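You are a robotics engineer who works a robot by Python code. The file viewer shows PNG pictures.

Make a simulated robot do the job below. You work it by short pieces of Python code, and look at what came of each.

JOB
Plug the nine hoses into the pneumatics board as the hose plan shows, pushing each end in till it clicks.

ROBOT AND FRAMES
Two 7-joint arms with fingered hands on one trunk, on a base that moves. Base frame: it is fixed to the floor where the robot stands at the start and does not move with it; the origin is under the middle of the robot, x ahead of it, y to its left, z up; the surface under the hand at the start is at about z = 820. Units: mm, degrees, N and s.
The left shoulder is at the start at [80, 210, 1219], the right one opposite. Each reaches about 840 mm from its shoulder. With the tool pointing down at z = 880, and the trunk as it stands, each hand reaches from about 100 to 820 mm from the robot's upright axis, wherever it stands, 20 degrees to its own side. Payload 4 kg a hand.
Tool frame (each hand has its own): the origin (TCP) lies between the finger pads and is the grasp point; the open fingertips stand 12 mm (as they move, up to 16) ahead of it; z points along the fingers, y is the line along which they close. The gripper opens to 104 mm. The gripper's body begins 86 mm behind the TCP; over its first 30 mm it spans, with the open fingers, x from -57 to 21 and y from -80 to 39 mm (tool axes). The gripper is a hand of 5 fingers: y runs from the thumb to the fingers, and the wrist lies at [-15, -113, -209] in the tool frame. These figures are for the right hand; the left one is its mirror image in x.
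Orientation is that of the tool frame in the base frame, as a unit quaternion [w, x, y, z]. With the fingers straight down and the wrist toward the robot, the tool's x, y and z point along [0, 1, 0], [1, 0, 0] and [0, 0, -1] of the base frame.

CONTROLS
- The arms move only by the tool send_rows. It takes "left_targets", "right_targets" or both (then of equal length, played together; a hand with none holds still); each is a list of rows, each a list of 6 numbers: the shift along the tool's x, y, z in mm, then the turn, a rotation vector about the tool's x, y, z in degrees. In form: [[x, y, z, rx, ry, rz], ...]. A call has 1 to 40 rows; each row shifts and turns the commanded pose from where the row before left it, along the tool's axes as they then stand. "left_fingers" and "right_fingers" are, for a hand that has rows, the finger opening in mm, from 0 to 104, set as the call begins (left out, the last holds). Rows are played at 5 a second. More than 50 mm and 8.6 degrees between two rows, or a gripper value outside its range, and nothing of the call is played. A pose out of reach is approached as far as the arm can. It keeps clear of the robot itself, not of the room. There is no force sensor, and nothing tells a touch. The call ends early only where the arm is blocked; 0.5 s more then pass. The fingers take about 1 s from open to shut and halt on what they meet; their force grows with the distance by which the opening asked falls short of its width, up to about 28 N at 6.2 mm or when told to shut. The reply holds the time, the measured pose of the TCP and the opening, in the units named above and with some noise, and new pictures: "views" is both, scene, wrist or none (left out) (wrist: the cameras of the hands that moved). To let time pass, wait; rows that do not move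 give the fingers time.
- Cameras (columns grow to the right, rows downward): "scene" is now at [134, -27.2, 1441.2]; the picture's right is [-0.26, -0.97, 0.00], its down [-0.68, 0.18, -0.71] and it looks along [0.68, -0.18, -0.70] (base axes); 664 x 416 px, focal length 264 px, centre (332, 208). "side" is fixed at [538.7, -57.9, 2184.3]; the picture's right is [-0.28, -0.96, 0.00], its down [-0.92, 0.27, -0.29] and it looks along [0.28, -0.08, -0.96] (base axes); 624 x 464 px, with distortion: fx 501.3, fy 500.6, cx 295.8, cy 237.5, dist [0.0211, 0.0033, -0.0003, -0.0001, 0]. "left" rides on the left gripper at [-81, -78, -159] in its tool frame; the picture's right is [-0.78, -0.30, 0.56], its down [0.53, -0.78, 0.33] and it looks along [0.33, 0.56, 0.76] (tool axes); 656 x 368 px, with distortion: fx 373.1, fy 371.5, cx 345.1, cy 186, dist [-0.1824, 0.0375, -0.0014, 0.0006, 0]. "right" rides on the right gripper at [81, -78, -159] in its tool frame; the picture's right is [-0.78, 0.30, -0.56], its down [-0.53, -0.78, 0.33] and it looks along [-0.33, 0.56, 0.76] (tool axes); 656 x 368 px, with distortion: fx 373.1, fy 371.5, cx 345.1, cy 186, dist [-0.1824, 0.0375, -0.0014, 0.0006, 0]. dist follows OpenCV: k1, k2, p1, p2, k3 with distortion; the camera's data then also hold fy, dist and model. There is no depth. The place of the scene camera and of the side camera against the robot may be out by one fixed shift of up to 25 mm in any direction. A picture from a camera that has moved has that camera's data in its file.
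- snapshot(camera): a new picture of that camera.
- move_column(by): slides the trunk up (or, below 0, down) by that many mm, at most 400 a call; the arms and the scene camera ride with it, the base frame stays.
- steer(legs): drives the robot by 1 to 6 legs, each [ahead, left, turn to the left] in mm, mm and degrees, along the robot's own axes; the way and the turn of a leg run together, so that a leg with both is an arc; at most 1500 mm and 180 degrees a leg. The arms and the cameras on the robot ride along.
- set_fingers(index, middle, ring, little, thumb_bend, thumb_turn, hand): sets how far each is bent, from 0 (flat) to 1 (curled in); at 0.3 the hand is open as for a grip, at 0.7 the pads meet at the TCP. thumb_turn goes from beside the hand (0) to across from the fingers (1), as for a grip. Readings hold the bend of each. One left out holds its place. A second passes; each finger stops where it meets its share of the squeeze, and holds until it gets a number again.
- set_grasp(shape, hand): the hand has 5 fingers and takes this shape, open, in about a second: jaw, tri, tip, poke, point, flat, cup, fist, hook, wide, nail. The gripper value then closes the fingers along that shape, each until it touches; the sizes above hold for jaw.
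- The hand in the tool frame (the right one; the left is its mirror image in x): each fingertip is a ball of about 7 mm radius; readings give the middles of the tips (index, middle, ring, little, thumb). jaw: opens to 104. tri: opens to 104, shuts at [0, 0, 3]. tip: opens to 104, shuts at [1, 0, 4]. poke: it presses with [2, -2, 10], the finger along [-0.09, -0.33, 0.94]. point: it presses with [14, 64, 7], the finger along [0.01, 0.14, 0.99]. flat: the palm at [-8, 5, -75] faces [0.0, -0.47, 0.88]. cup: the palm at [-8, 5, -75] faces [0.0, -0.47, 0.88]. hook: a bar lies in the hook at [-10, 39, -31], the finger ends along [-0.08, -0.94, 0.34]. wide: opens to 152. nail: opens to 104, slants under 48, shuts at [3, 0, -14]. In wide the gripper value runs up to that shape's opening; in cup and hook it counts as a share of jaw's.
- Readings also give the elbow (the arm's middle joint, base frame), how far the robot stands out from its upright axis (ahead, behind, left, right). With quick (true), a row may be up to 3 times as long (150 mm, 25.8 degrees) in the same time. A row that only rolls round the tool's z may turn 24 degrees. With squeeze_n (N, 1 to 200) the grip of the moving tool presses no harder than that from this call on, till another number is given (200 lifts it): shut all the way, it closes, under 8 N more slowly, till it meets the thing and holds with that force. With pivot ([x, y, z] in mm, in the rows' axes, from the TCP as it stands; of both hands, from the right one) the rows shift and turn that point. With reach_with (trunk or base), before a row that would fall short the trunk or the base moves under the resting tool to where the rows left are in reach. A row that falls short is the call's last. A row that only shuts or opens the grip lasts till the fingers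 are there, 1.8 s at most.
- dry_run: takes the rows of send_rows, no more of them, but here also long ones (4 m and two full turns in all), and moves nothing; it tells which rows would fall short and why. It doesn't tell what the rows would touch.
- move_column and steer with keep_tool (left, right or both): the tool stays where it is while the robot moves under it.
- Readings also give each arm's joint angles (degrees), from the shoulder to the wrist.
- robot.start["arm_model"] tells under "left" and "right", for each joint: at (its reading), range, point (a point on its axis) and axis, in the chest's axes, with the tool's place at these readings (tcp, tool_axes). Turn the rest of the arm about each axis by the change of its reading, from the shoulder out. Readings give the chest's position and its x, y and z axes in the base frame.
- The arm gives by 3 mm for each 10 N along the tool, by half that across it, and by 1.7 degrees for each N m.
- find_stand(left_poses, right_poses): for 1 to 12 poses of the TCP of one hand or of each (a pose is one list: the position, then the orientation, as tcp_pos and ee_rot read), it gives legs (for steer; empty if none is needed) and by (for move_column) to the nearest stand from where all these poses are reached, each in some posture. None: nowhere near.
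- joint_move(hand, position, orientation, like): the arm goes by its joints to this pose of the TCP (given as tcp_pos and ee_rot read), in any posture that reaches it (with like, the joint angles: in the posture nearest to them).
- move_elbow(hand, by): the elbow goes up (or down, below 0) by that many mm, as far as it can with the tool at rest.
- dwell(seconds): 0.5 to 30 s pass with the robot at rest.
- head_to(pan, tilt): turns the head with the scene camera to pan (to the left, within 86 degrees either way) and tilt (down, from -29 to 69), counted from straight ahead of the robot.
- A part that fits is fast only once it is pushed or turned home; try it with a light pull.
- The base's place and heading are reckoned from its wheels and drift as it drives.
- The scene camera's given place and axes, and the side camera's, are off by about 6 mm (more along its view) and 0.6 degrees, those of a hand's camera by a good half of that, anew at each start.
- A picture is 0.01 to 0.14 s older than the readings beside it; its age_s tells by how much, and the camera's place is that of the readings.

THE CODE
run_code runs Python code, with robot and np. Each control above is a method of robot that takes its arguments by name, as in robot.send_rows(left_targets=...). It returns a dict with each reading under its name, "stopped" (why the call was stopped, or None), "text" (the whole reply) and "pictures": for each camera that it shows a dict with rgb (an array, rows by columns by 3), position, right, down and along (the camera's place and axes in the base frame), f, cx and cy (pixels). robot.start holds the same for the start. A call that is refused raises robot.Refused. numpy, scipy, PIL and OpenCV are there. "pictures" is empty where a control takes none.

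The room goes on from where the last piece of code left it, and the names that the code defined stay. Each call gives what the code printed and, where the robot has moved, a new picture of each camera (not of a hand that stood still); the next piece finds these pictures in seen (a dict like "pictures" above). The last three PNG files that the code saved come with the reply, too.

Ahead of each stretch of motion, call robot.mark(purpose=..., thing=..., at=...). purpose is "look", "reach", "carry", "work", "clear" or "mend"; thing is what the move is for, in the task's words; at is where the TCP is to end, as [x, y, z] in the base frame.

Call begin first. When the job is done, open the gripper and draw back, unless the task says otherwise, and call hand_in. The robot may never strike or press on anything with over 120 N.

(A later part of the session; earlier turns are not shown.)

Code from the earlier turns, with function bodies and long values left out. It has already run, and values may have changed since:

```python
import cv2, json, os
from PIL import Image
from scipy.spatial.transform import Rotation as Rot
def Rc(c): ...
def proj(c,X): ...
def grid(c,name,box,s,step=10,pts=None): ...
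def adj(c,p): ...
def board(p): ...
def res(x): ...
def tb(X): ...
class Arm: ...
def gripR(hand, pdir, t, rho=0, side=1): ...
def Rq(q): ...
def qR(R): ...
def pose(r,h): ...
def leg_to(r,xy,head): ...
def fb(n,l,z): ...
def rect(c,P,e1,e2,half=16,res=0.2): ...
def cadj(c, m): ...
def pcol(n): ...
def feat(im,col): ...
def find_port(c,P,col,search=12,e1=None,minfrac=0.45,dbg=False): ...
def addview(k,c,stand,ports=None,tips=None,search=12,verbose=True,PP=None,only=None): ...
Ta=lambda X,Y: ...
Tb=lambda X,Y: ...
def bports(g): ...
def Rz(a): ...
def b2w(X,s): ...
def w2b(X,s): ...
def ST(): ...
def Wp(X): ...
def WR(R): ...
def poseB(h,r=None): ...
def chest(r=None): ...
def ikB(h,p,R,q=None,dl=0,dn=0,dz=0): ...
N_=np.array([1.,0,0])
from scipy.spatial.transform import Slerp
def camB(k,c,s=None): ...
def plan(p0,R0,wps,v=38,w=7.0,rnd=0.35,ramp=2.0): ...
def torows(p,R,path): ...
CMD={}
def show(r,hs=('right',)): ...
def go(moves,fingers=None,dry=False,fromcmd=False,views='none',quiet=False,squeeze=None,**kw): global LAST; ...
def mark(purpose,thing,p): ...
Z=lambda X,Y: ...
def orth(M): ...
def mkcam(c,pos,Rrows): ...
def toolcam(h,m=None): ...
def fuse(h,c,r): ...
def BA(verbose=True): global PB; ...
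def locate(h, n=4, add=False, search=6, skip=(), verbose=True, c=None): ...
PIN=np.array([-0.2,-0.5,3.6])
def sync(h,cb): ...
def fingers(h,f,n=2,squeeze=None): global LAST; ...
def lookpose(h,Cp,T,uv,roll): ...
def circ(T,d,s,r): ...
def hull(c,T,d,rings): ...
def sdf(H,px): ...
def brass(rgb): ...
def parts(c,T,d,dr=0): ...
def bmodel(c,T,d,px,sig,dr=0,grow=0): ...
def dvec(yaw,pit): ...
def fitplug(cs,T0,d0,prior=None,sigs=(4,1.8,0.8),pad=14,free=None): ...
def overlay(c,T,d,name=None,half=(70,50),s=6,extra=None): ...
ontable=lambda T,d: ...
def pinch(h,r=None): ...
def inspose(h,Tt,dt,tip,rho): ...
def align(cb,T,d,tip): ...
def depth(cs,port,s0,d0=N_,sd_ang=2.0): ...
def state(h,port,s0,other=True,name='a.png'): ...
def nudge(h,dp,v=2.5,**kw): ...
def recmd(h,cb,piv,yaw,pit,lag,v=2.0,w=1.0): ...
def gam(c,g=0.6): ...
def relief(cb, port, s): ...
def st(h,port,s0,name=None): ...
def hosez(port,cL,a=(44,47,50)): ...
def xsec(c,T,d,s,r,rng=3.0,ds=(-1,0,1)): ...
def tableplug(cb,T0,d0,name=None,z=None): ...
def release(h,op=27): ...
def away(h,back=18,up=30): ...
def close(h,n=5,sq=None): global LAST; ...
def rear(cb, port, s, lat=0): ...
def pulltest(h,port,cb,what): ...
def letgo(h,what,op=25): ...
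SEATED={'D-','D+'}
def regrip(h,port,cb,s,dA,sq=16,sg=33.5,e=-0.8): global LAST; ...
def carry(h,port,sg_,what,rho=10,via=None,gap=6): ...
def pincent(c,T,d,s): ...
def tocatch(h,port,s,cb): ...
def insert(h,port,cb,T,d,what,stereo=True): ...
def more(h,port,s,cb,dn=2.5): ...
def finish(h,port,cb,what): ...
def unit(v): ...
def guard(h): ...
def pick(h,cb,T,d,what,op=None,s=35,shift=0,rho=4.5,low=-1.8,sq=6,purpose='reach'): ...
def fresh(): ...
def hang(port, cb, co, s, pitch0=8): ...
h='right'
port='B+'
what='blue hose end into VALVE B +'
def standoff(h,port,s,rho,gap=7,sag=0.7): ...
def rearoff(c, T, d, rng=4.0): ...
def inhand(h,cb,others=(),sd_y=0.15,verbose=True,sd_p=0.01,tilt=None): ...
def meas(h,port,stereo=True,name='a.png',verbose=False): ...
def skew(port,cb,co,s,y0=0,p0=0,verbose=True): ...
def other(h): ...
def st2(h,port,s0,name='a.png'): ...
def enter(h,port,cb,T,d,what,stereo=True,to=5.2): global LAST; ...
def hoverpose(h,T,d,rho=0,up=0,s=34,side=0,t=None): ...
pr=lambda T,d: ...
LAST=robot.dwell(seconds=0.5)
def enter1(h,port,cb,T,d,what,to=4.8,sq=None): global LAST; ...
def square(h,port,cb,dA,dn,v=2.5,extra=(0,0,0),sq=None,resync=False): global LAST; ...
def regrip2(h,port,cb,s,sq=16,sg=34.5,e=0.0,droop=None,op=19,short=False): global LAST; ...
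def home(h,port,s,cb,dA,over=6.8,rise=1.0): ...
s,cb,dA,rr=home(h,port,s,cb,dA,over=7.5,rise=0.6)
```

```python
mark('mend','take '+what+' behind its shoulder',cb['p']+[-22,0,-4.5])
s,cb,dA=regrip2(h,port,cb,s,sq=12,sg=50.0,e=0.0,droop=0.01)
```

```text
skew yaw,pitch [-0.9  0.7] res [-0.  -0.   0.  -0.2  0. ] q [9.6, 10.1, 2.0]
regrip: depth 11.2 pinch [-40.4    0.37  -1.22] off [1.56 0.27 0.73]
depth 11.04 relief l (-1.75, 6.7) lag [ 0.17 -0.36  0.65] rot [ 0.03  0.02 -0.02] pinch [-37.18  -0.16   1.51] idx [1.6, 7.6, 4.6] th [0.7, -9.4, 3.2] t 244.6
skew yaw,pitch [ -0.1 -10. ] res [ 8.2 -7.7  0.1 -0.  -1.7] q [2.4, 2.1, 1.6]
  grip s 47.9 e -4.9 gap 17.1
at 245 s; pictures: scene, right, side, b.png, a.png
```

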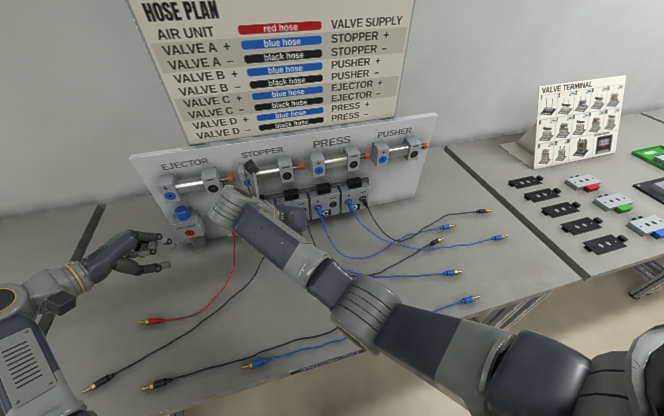

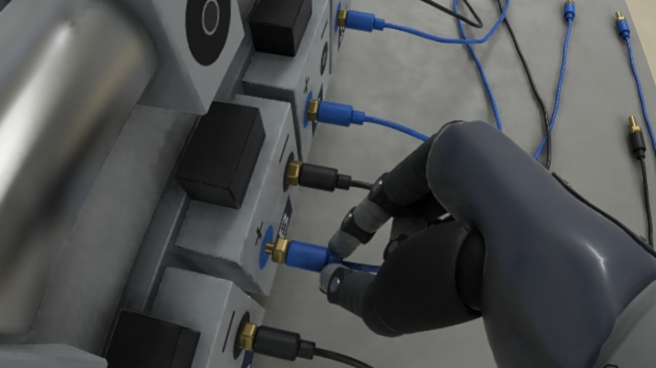

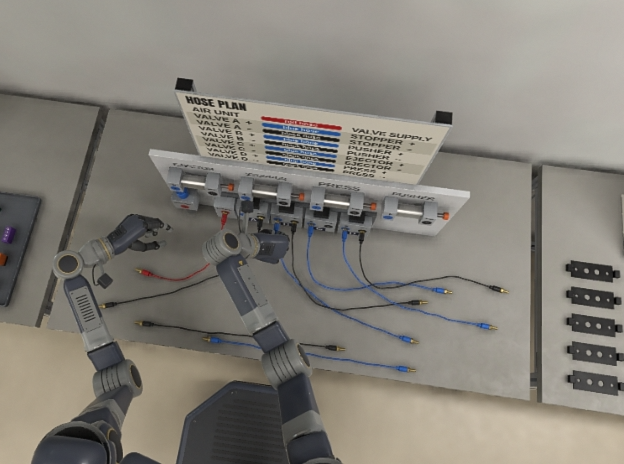

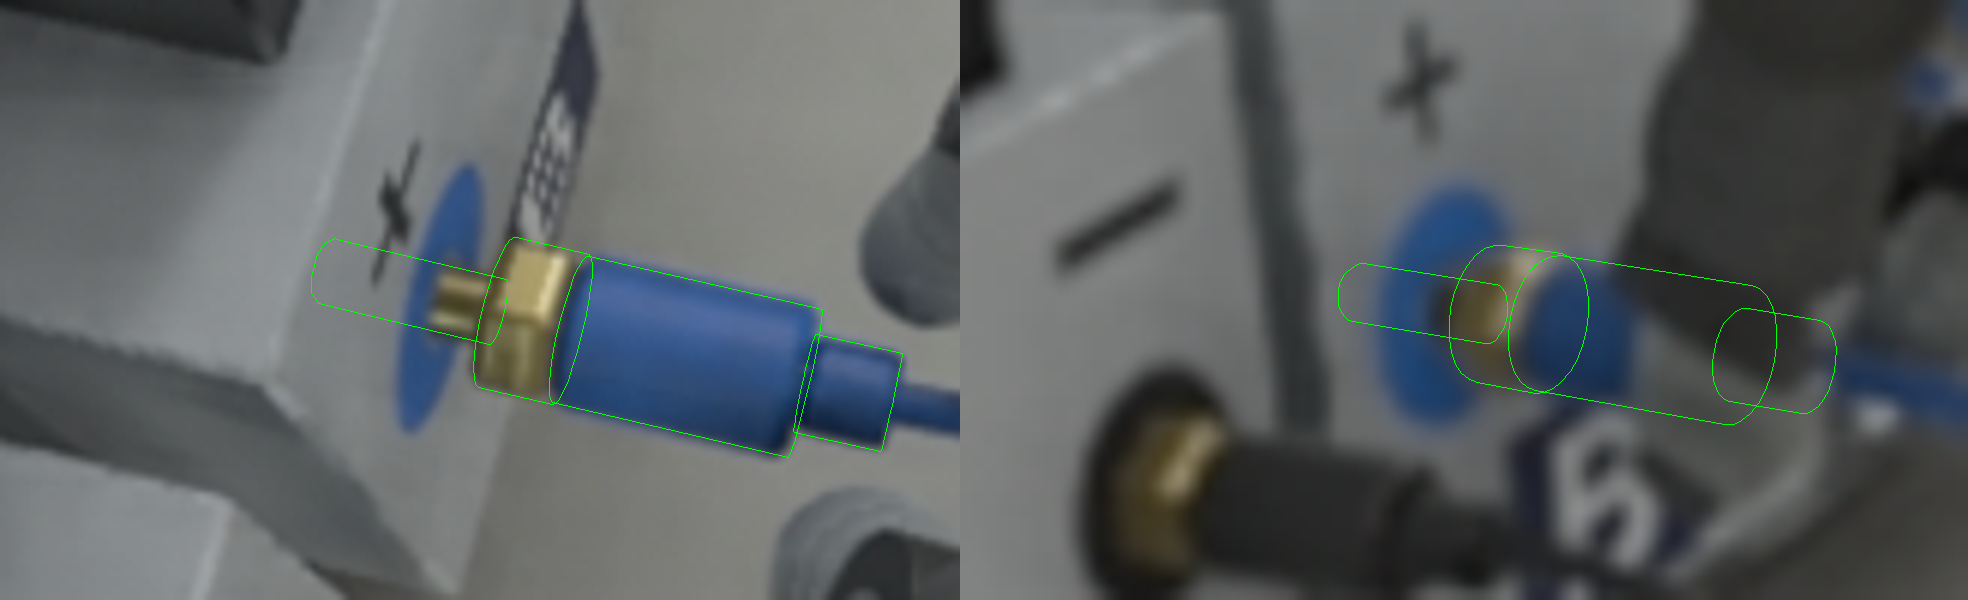

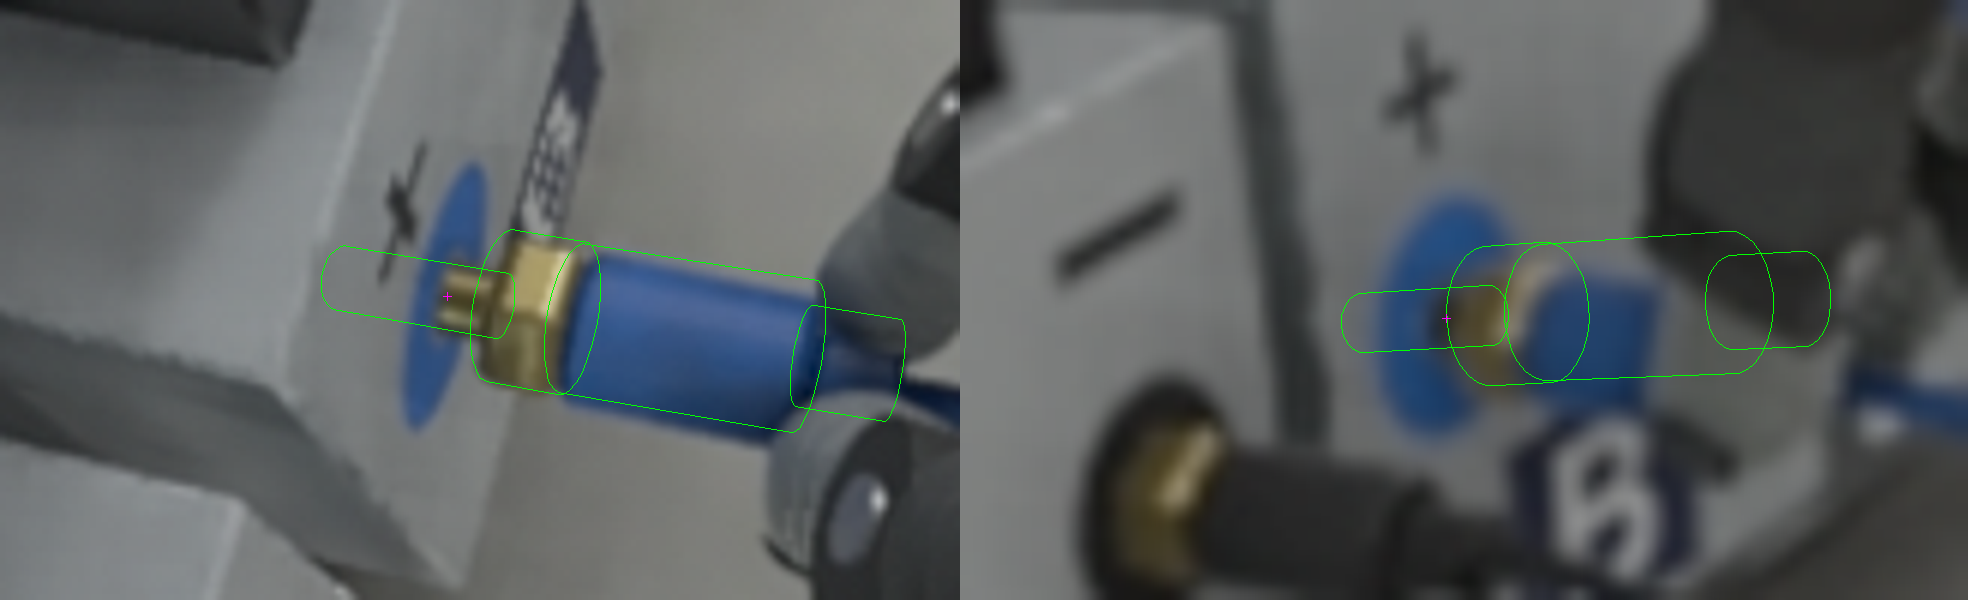

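```python
p,R=CMD[h]; mark('work','push '+what,cb['p']+[5,0,0])
go({h:[(p+[2,0.2,0.3],R),(p+[13.0,1.0,0.6],R)]},fromcmd=True,v=3,rnd=0,ramp=1,quiet=True)
s,cb=st(h,port,14.5); rr=rear(cb,port,s+0.3); print(rr,pinch(h)[2])
co=locate('left',n=8,verbose=False); T=PB[port]+s*N_
Image.fromarray(np.hstack([overlay(cb,T,N_,half=(80,50),extra=[PB[port]]),overlay(co,T,N_,half=(42,25),s=12,extra=[PB[port]])])).save('a.png')
```

```text
depth 13.49 relief l (-1.05, 7.5) lag [-6.85 -0.68  0.75] rot [-0.03  0.5  -0.28] pinch [-33.35  -0.61   0.82] idx [0.8, 9.5, 5.9] th [-3.1, -8.2, 1.9] t 246.3
[13.4, 14.9] 18.560711193270585
at 246 s; pictures: scene, right, side, a.png
```

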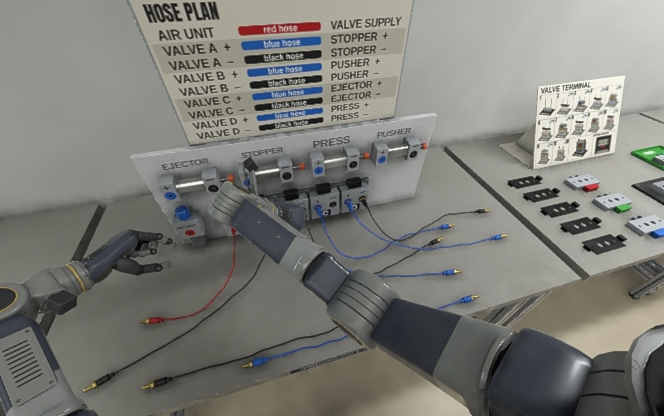

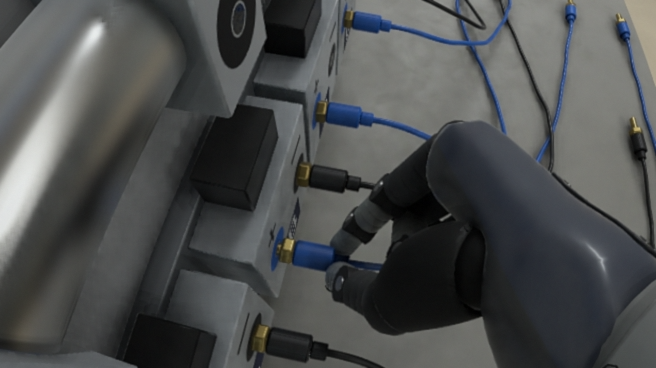

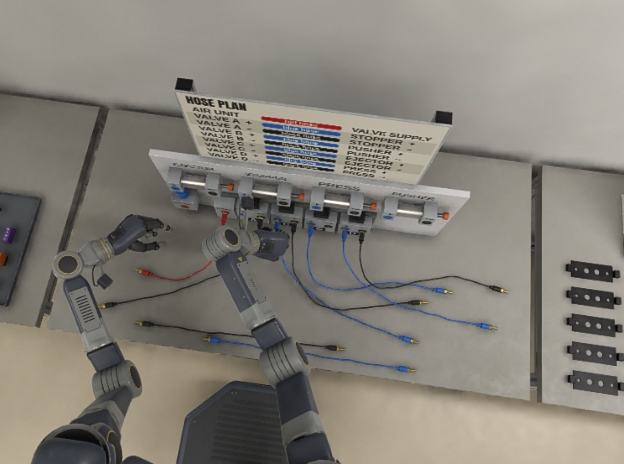

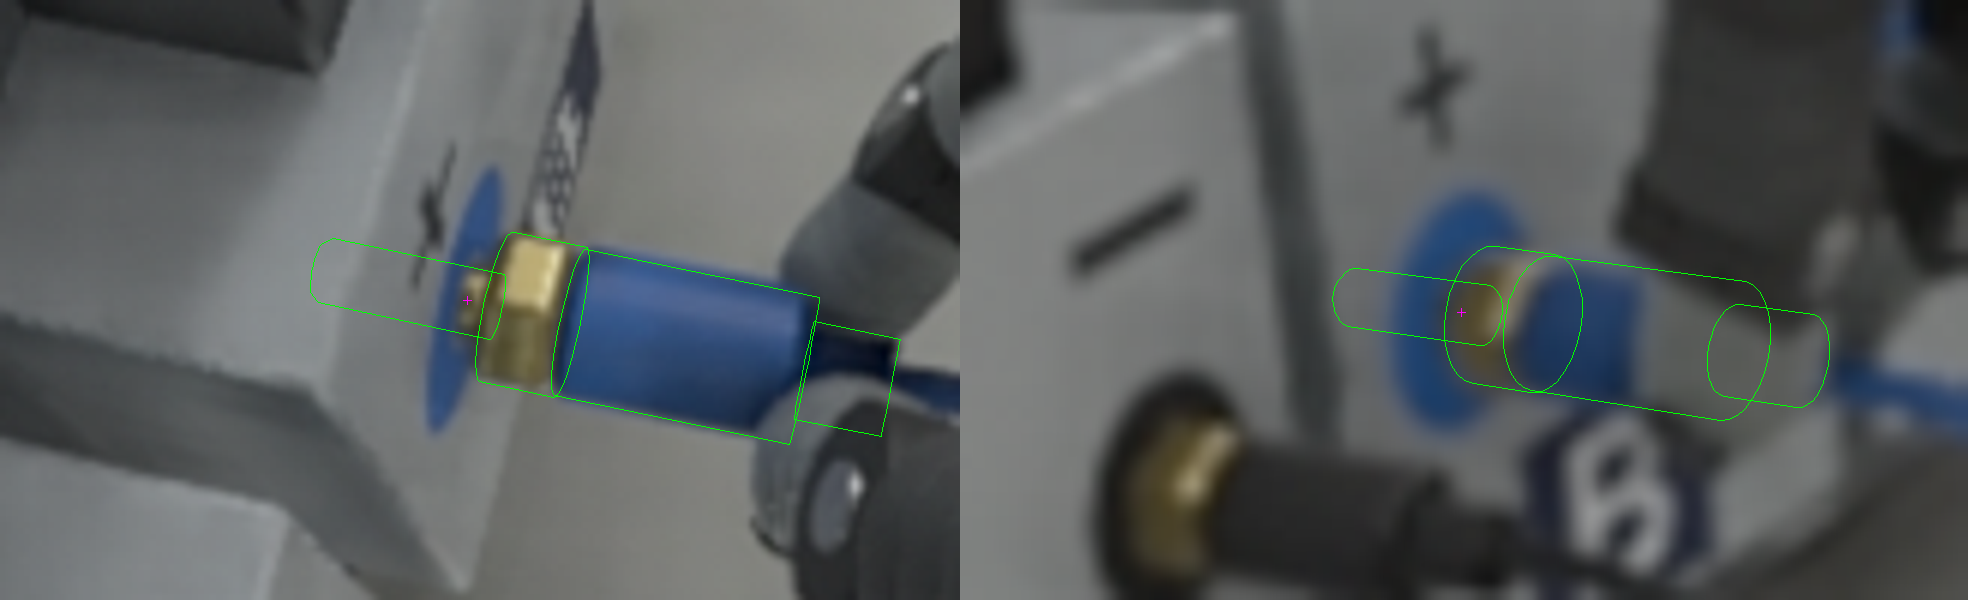

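```python
def look2(h,port,s0):
    s,cb=st(h,port,s0); rr=rear(cb,port,s+0.3); print('  rear',rr,'gap',round(pinch(h)[2],1))
    co=locate(other(h),n=8,verbose=False); T=PB[port]+s*N_
    Image.fromarray(np.hstack([overlay(cb,T,N_,half=(80,50),extra=[PB[port]]),overlay(co,T,N_,half=(42,25),s=12,extra=[PB[port]])])).save('a.png')
    return s,cb
nudge(h,[4.0,0.5,0.0],v=2.5,quiet=True); s,cb=look2(h,port,15.3)
```

```text
depth 15.11 relief l (-1.05, 5.4) lag [-8.5  -1.18  0.67] rot [-0.18  0.62 -0.37] pinch [-31.    -0.62   0.74] idx [0.8, 9.5, 5.9] th [-3.1, -8.2, 1.9] t 247.1
  rear [15.2, 16.5] gap 18.6
at 247 s; pictures: scene, side, a.png
```

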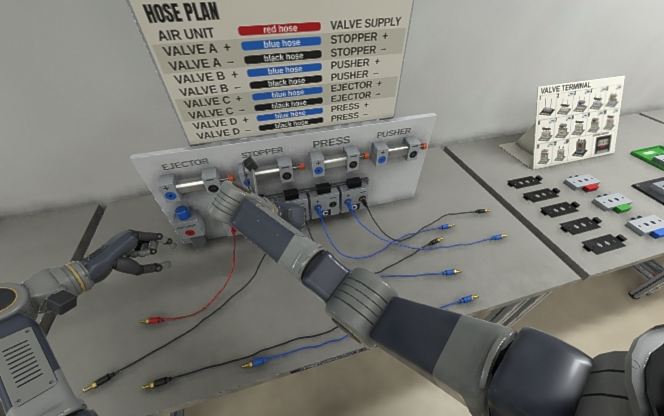

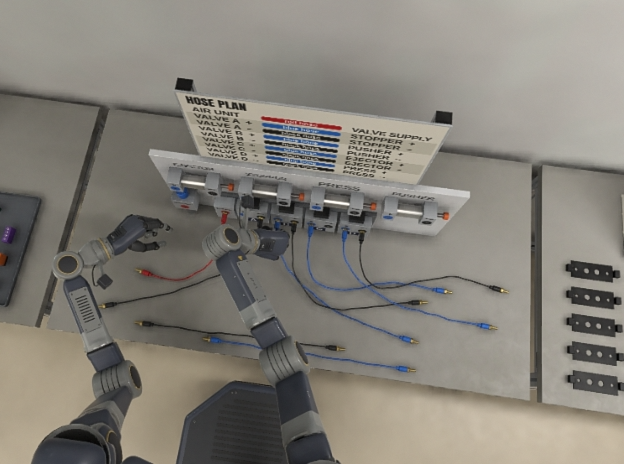

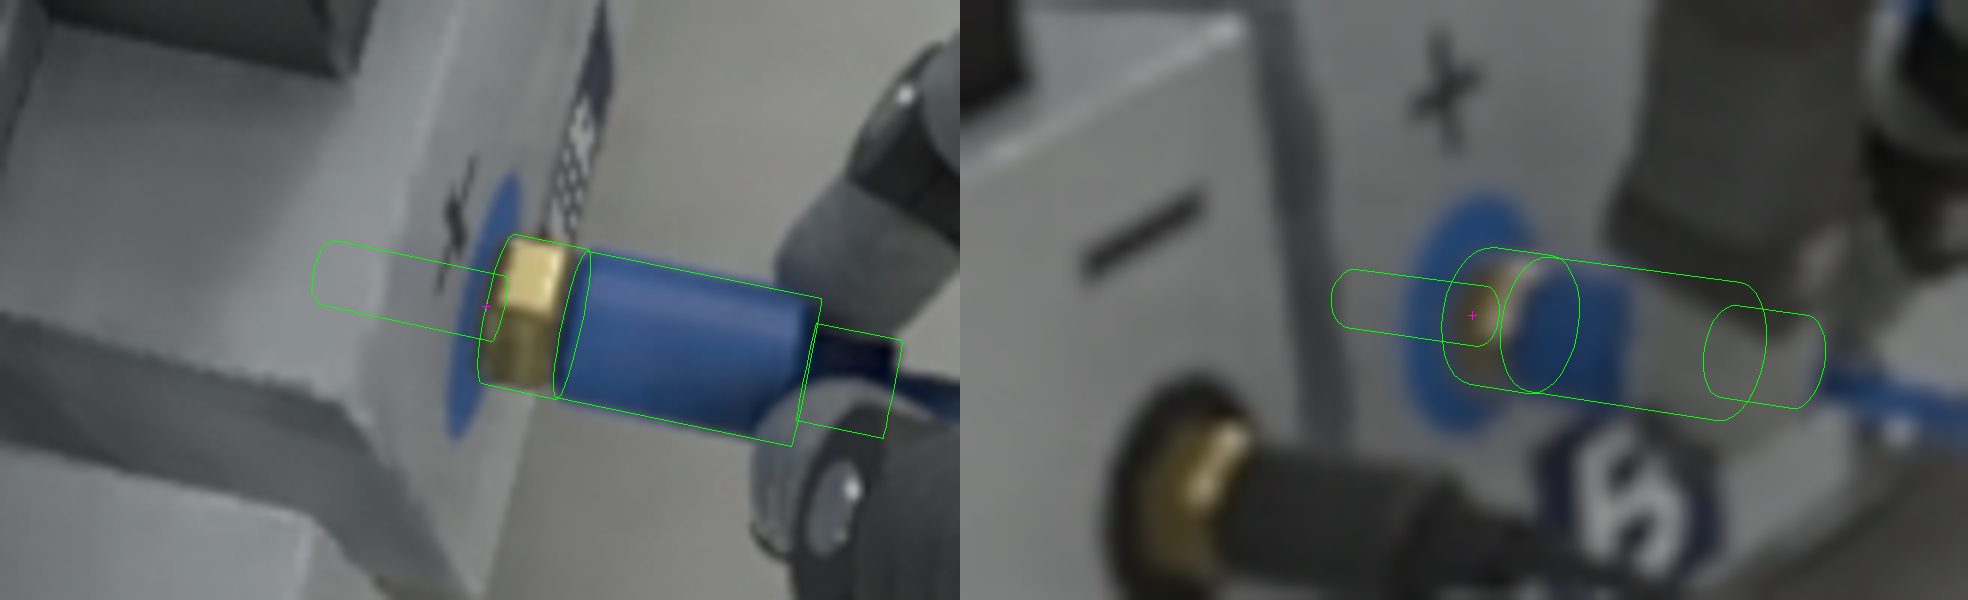

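```python
nudge(h,[2.2,0.2,0.3],v=2.5,quiet=True); s,cb=look2(h,port,15.5)
```

```text
depth 15.22 relief l (-0.85, 4.9) lag [-5.73 -0.83  1.94] rot [-0.09  0.42 -0.19] pinch [-28.22  -0.78   0.68] idx [1.1, 11.1, 5.6] th [-8.5, -7.4, 2.6] t 247.9
  rear [15.4, 13.4] gap 21.1
at 248 s; pictures: scene, right, side, a.png
```

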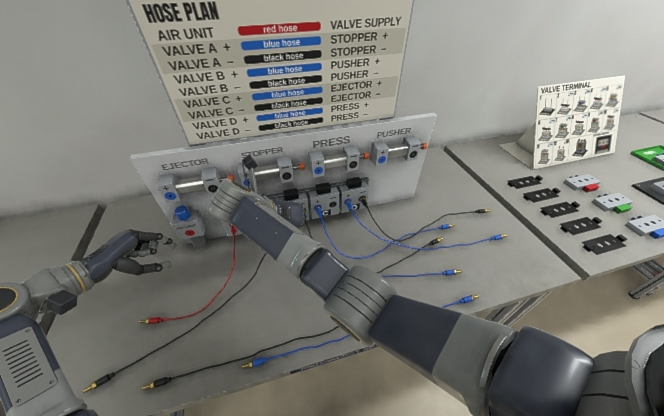

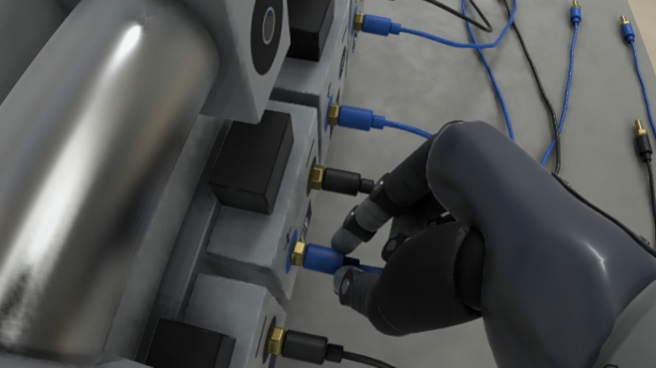

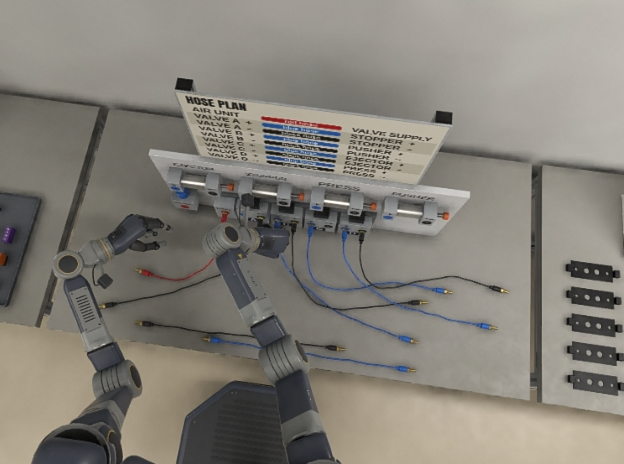

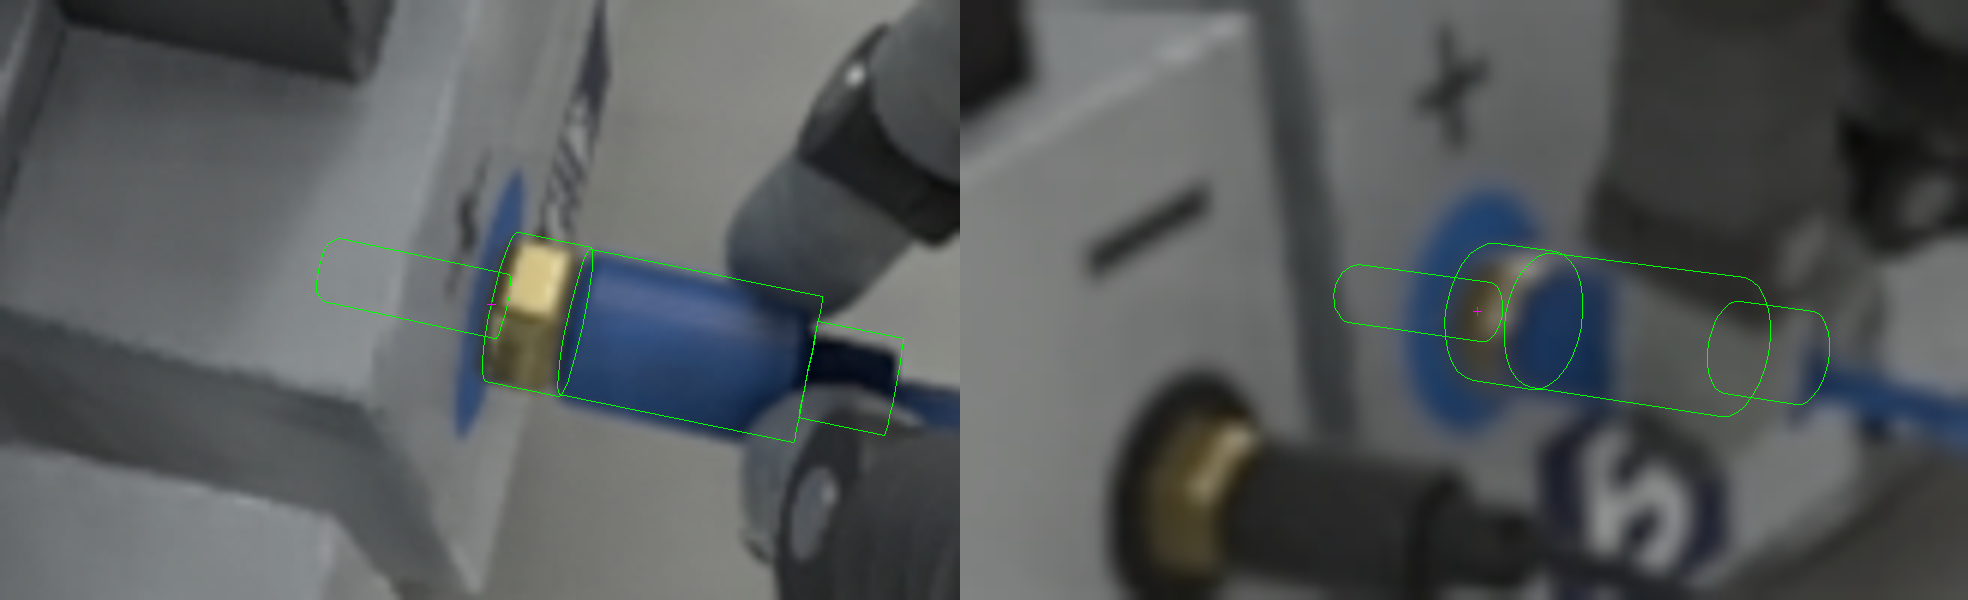

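```python
cb=locate(h,n=8); co=locate('left',n=10)
for k in ['A-','B+','B-','C+']:
    s_,d_,a_=depth([cb],k,15.5,sd_ang=0.3); s2,_,_=depth([co],k,15.5,sd_ang=0.3); print(k,round(s_,2),a_,rear(cb,k,15.8),'far',round(s2,2))
g=dict(cb); g['rgb']=(255*(cb['rgb']/255.)**0.7).astype(np.uint8)
grid(g,'a.png',(250,90,400,368),4,0)
def rectv(c,k,half=(30,12),res=0.06):
    xs=np.arange(6,-half[0]*1.5,-res); ls=np.arange(half[1],-half[1],-res)[::-1]
    X=PB[k]+np.stack(np.broadcast_arrays(xs[None,:],ls[:,None],0*xs[None,:]),-1); uv=proj(c,X.reshape(-1,3)).astype(np.float32)
    im=cv2.remap((255*(c['rgb']/255.)**0.7).astype(np.uint8),uv[:,0].reshape(X.shape[:2]),uv[:,1].reshape(X.shape[:2]),cv2.INTER_CUBIC)
    for n_ in (0,-6.8,-27.6,-35.2): x=int((6-n_)/res); cv2.line(im,(x,0),(x,im.shape[0]),(0,255,0),1)
    return im
Image.fromarray(np.vstack([rectv(cb,k) for k in ['C+','B-','B+']])).save('b.png')
```

```text
right ports ['S-', 'A-', 'B+', 'B-', 'C-'] corr [-0.2  -0.41 -0.31  0.03  0.04 -0.  ] rms 0.23
left ports ['E+', 'E-', 'S+', 'S-', 'A+', 'A-', 'B+', 'SUP', 'AIR'] corr [-0.26 -0.42  0.76  0.01  0.03 -0.02] rms 0.39
A- 15.49 [0.4 0. ] [15.1, 15.7] far 14.41
B+ 15.23 [-0.  0.] [15.4, 13.5] far 14.45
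B- 15.47 [0.1 0. ] [15.2, 15.7] far 17.59
C+ 15.65 [ 0.2 -0. ] [15.1, 15.9] far 17.35
at 248 s; pictures: a.png, b.png
```

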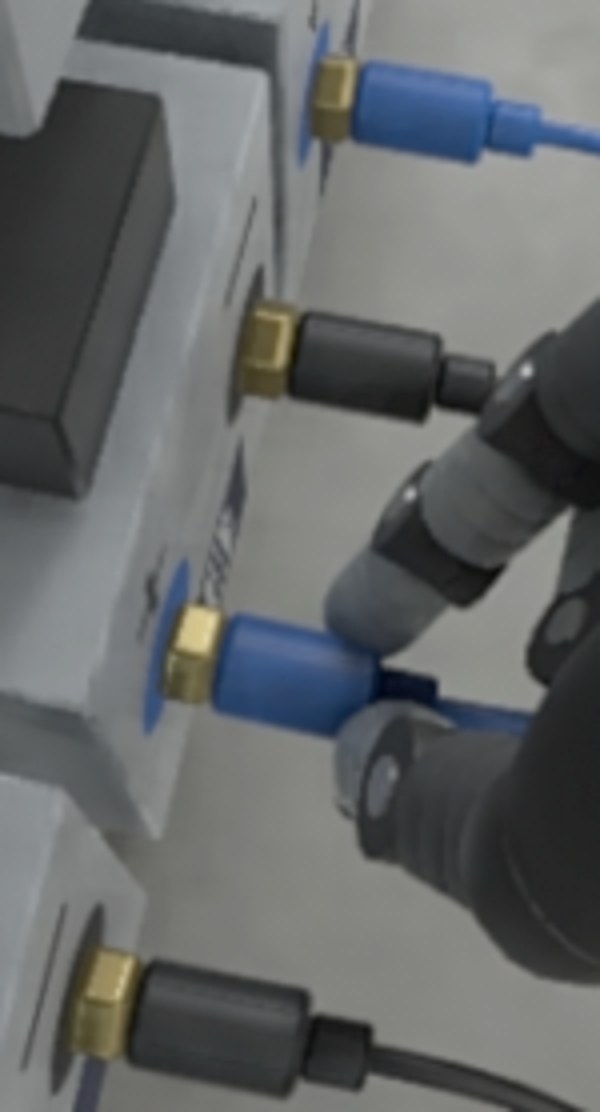

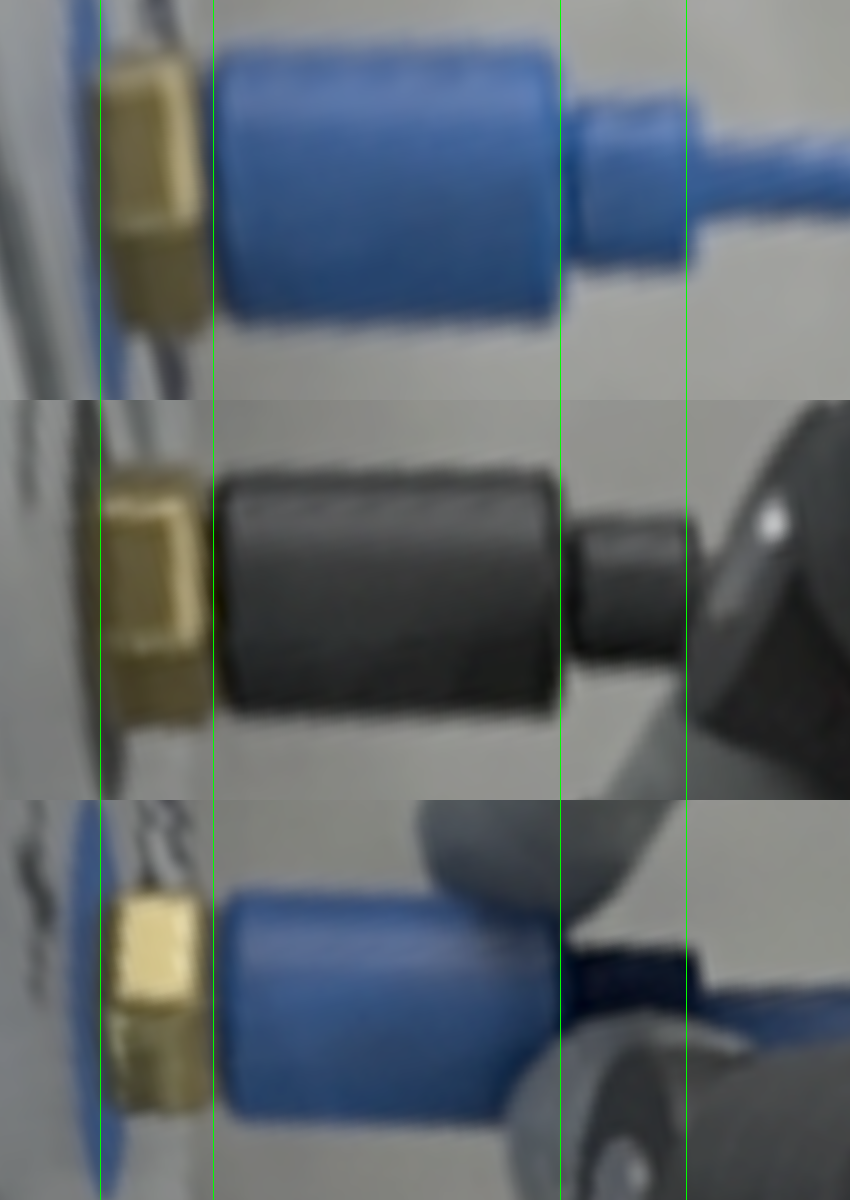

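```python
lag=cb['p']-CMD[h][0]; dp=lag*[1,0.8,0.8]+[-7.0,0,0]
mark('work','light pull on '+what,CMD[h][0]+dp)
nudge(h,dp,v=4,quiet=True); s,cb=look2(h,port,15.5)
cb=locate(h,n=8)
for k in ['A-','B+','B-','C+']:
    s_,d_,a_=depth([cb],k,15.5,sd_ang=0.3); print(k,round(s_,2),a_,rear(cb,k,15.8))
Image.fromarray(np.vstack([rectv(cb,k) for k in ['B-','B+','A-']])).save('b.png')
```

```text
depth 15.35 relief l (0.15, 8.1) lag [ 0.81 -0.79 -0.78] rot [ 0.07  0.14 -0.18] pinch [-28.64  -1.74   3.44] idx [8.0, 8.7, 4.8] th [-1.6, -6.8, 2.6] t 249.1
  rear [15.4, 14.6] gap 18.4
right ports ['S-', 'A-', 'B+', 'B-', 'C-'] corr [-0.16 -0.34  0.11  0.07  0.   -0.05] rms 0.25
A- 15.58 [0.6 0. ] [15.2, 15.7]
B+ 15.35 [-0.1 -0. ] [15.5, 14.6]
B- 15.41 [0.1 0. ] [13.7, 15.8]
C+ 15.48 [ 0.2 -0. ] [15.2, 16.1]
at 249 s; pictures: scene, right, side, a.png, b.png
```

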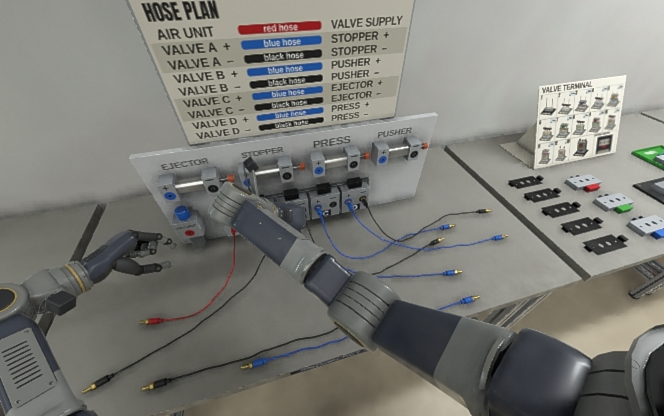

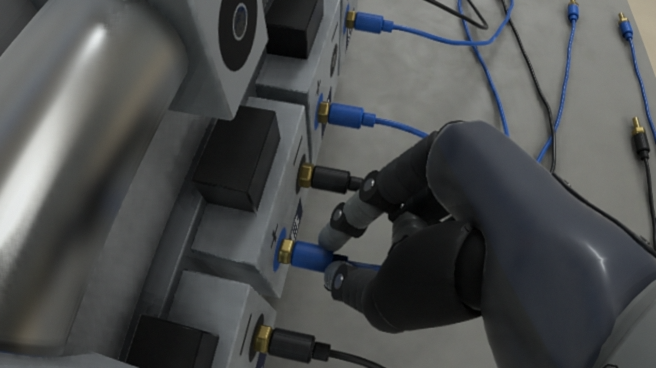

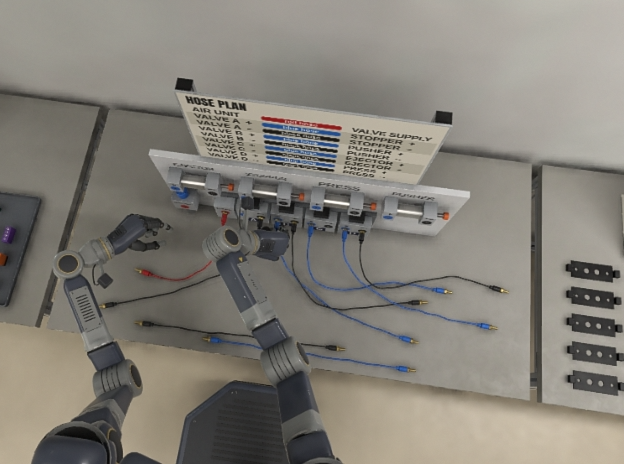

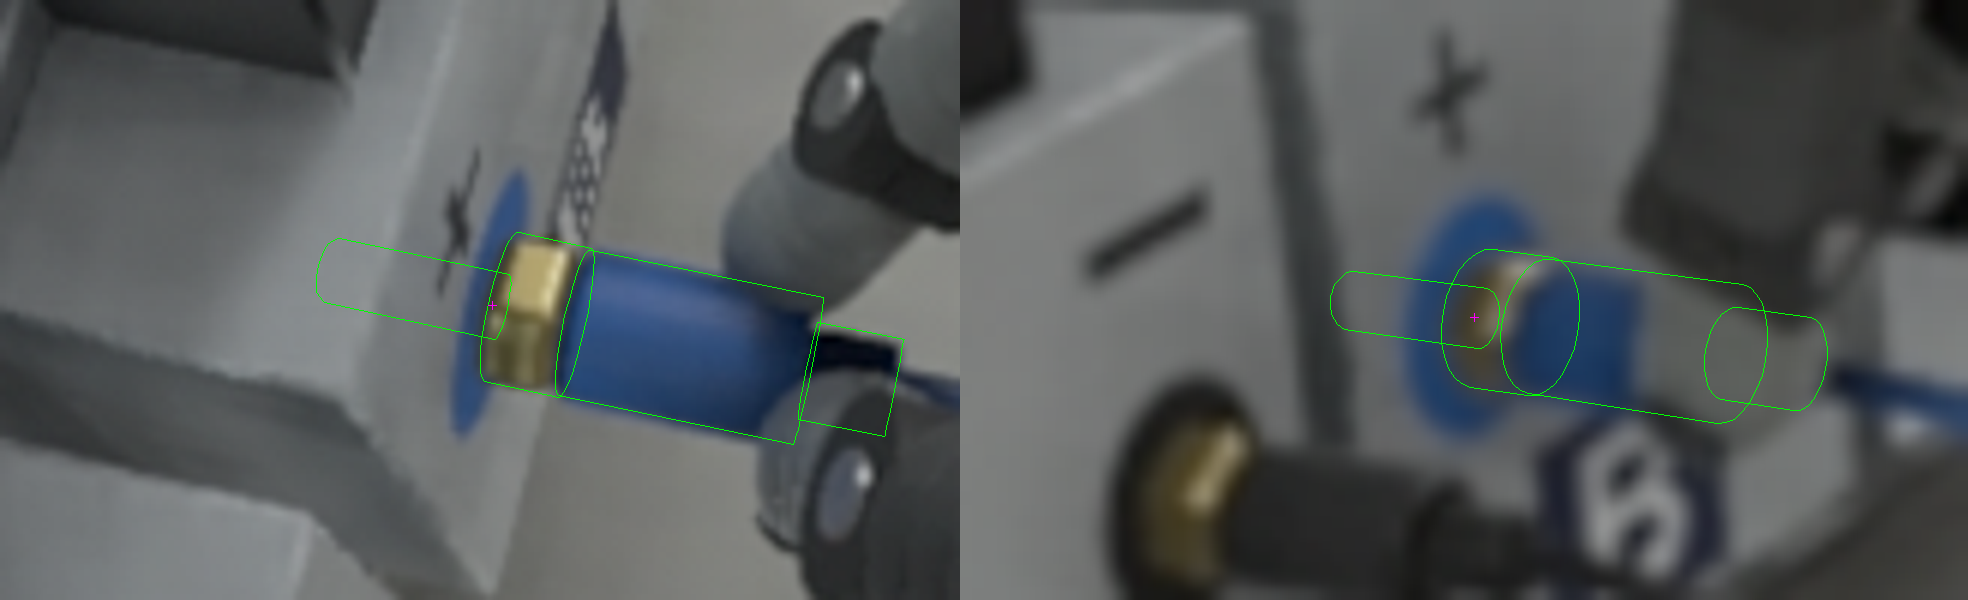

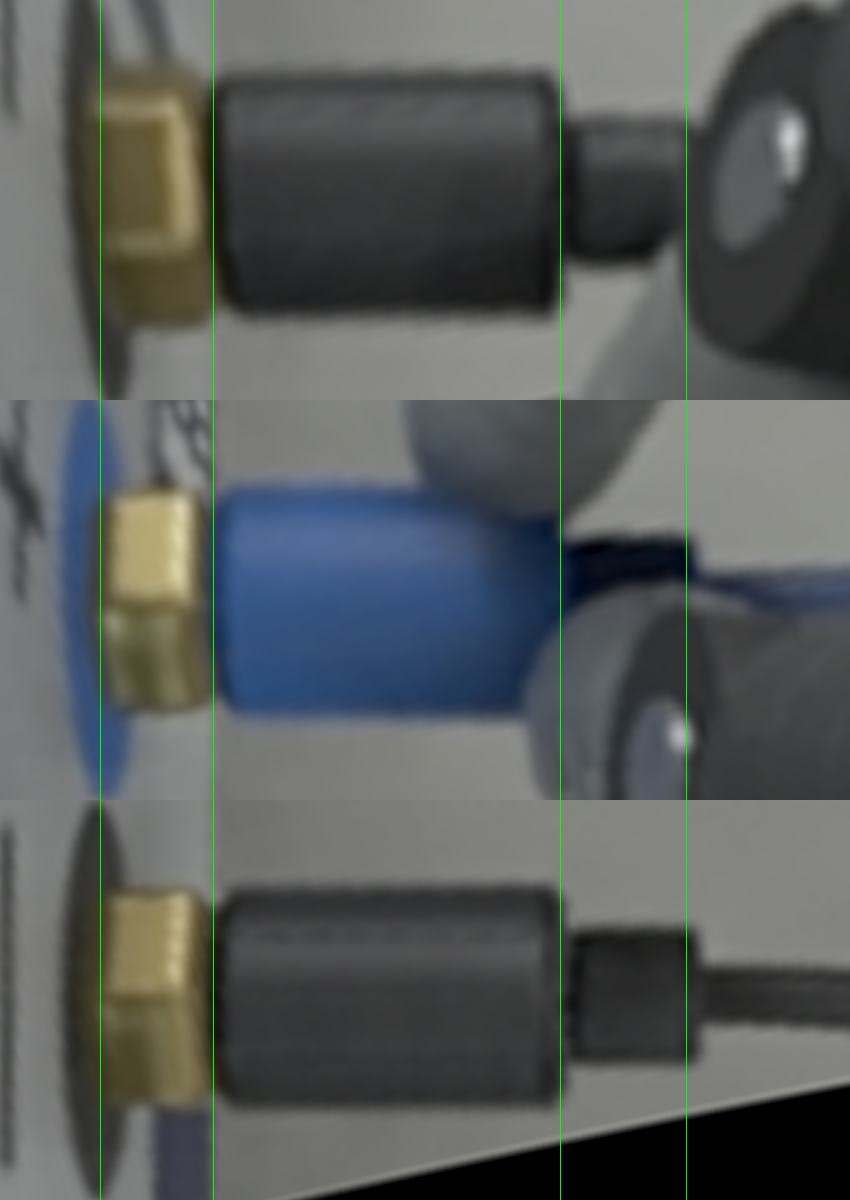

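```python
SEATED.add(port); letgo(h,what)
print(LAST['robot x, y, heading'], w2b(np.r_[LAST['robot x, y, heading'][:2],0],ST()), LAST[h+'_fingertips'])
def insR(h,port,rho,t=32.5,s=36,gap=5):
    R=gripR(h,N_,t,rho); return PB[port]-(gap+s)*N_+[0,0,3.3]-R@PIN,R
def reach(h,p,R,**k):
    best=(False,-1)
    seeds=[None]+([SEED[h]] if h in SEED else [])
    for q0 in seeds:
        q,ok,m=ikB(h,p,R,q=q0,**k)
        if ok and m>best[1]: best=(True,m)
    return round(float(best[1]))
SEED={'right':np.array(LAST['right_joint angles'])}
Lp,Rp=np.array([0,1.,0]),np.array([0,-1.,0])
jobs=[('right','H8L',hoverpose('right',np.array([631,640,827.7]),Lp,3.5,s=36,t=33)),('right','C-',insR('right','C-',9)),
('right','H9L',hoverpose('right',np.array([615,450,827.7]),Lp,3.5,s=36,t=33)),('right','A+',insR('right','A+',9)),
('right','red',hoverpose('right',np.array([757,675,827.7]),dvec(80,0),3.5,s=36,t=33)),('right','AIR10',insR('right','AIR',10)),('right','AIR20',insR('right','AIR',20)),('right','AIR30',insR('right','AIR',30)),
('right','H7',hoverpose('right',np.array([680,750,827.7]),dvec(108,0),3.5,s=36,t=33)),('right','S-',insR('right','S-',10)),
('left','H9R',hoverpose('left',np.array([640,-20,827.7]),dvec(-105,0),3.5,s=36,t=33)),('left','S+10',insR('left','S+',10)),('left','S+20',insR('left','S+',20)),('left','S+30',insR('left','S+',30)),
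('left','H8R',hoverpose('left',np.array([641,68,827.7]),Rp,3.5,s=36,t=33)),('left','E-10',insR('left','E-',10)),('left','E-20',insR('left','E-',20))]
print('     ',[j[1] for j in jobs])
for dn in (0,40):
  for L in (430,460,490):
    print(dn,L,[reach(h_,p_,R_,dl=L-321,dn=dn) for h_,k,(p_,R_) in jobs])
```

```text
[389.6, 174.7, -24.8] [275.39 320.75   0.  ] [[0.6, 20.2, 4.1], [-8.2, -4.2, -47.7], [-24.7, -6.7, -56.3], [-35.4, -8.2, -62.0], [0.1, -20.7, 3.2]]
      ['H8L', 'C-', 'H9L', 'A+', 'red', 'AIR10', 'AIR20', 'AIR30', 'H7', 'S-', 'H9R', 'S+10', 'S+20', 'S+30', 'H8R', 'E-10', 'E-20']
0 430 [51, 32, 29, 29, 57, -1, 21, 32, 62, 26, 25, 22, 25, 26, 57, 26, 27]
0 460 [47, 33, 28, 29, 56, 17, 32, 35, 64, 26, -1, 20, 24, 26, 48, 25, 26]
0 490 [42, 35, 27, 29, 56, 28, 32, 34, 62, 25, -1, 3, 23, 26, 37, 23, 25]
40 430 [47, 29, 24, 27, 53, 23, 30, 33, 63, 30, 33, 22, 24, 26, 52, 26, 27]
40 460 [42, 30, 23, 27, 53, 25, 29, 32, 62, 29, 17, 20, 23, 25, 52, 25, 26]
40 490 [38, 32, 23, 26, 54, 26, 29, 31, 60, 26, -1, 18, 22, 25, 43, 23, 25]
at 251 s; pictures: scene, right, side
```

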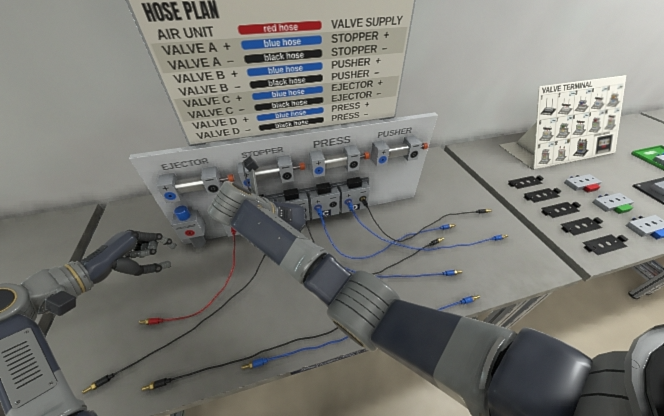

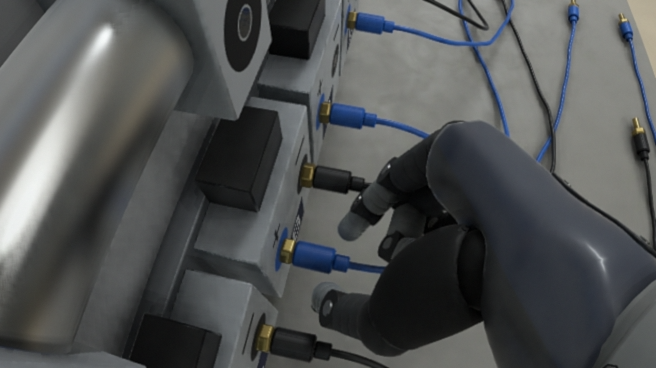

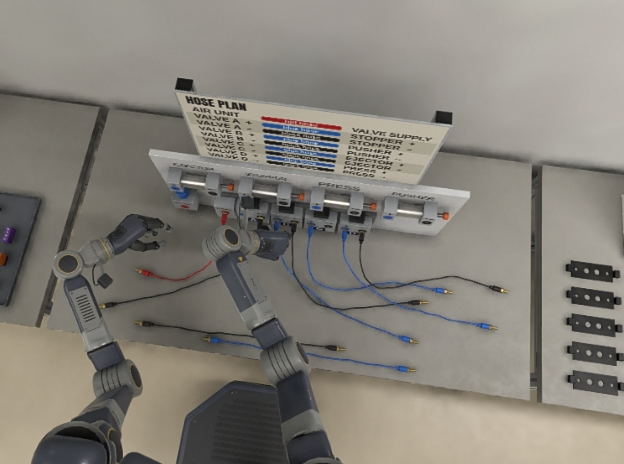

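```python
h='right'; port='C-'; what='black hose end into VALVE C -'
T0=np.array([631,640,827.7]); d0=np.array([0,1.,0]); shift=np.array([25,119,0.])
ph,Rh=hoverpose(h,T0,d0,up=50,side=15,rho=3.5,t=33)
cb=locate(h,verbose=False); sync(h,cb); p,R=CMD[h]; mark('reach',what,ph)
Rm=Slerp([0,1],Rot.from_matrix([R,Rh]))(0.5).as_matrix()
go({h:[away(h,22,36),(np.array([740,395,945.]),Rm),(ph-shift,Rh)]},fromcmd=True,v=36,w=7.5,quiet=True)
x,y,hd=LAST['robot x, y, heading']; b=w2b(np.array([x,y,0.]),ST())
leg=leg_to(LAST,Wp(b+shift)[:2],hd); print(leg)
LAST=robot.steer(legs=[leg]); print(LAST['text'][:900])
```

```text
[25.54909530244911, 118.88331981075547, 0.0]
t: 256.4
left_tcp_pos: [1087.9, 257.4, 953.6]
left_ee_rot: [0.325, 0.898, 0.269, -0.127]
left_gripper_width: 25.6
left_shape: tip
left_bend: [0.59, 0.93, 0.95, 0.96, 0.6, 1.0]
left_fingertips: [[-0.3, 19.8, 3.9], [8.2, -3.5, -47.1], [25.3, -7.1, -56.1], [37.1, -8.7, -62.0], [0.1, -20.1, 3.4]]
left_joint angles: [28.4, 31.5, 2.3, 73.5, 69.1, -83.3, -47.4]
left_elbow: [760.1, 446.1, 950.3]
right_tcp_pos: [817.3, 287.9, 880.0]
right_ee_rot: [-0.178, 0.812, 0.509, 0.223]
right_gripper_width: 28.3
right_shape: tip
right_bend: [0.6, 0.93, 0.95, 0.96, 0.59, 1.0]
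right_fingertips: [[0.6, 20.2, 4.1], [-8.2, -4.2, -47.7], [-24.7, -6.7, -56.3], [-35.4, -8.2, -62.0], [0.1, -20.7, 3.2]]
right_joint angles: [-23.0, 7.0, -41.1, 107.9, -15.7, -72.7, 77.2]
right_elbow: [468.2, 40.4, 918.6]
trunk travel left (down, up): [-594.0, 246.0]
robot x, y, heading: [459.3, 273.8, -24.7]
stands out: [617.0, 270.0,
at 256 s; pictures: scene, right, left, side
```

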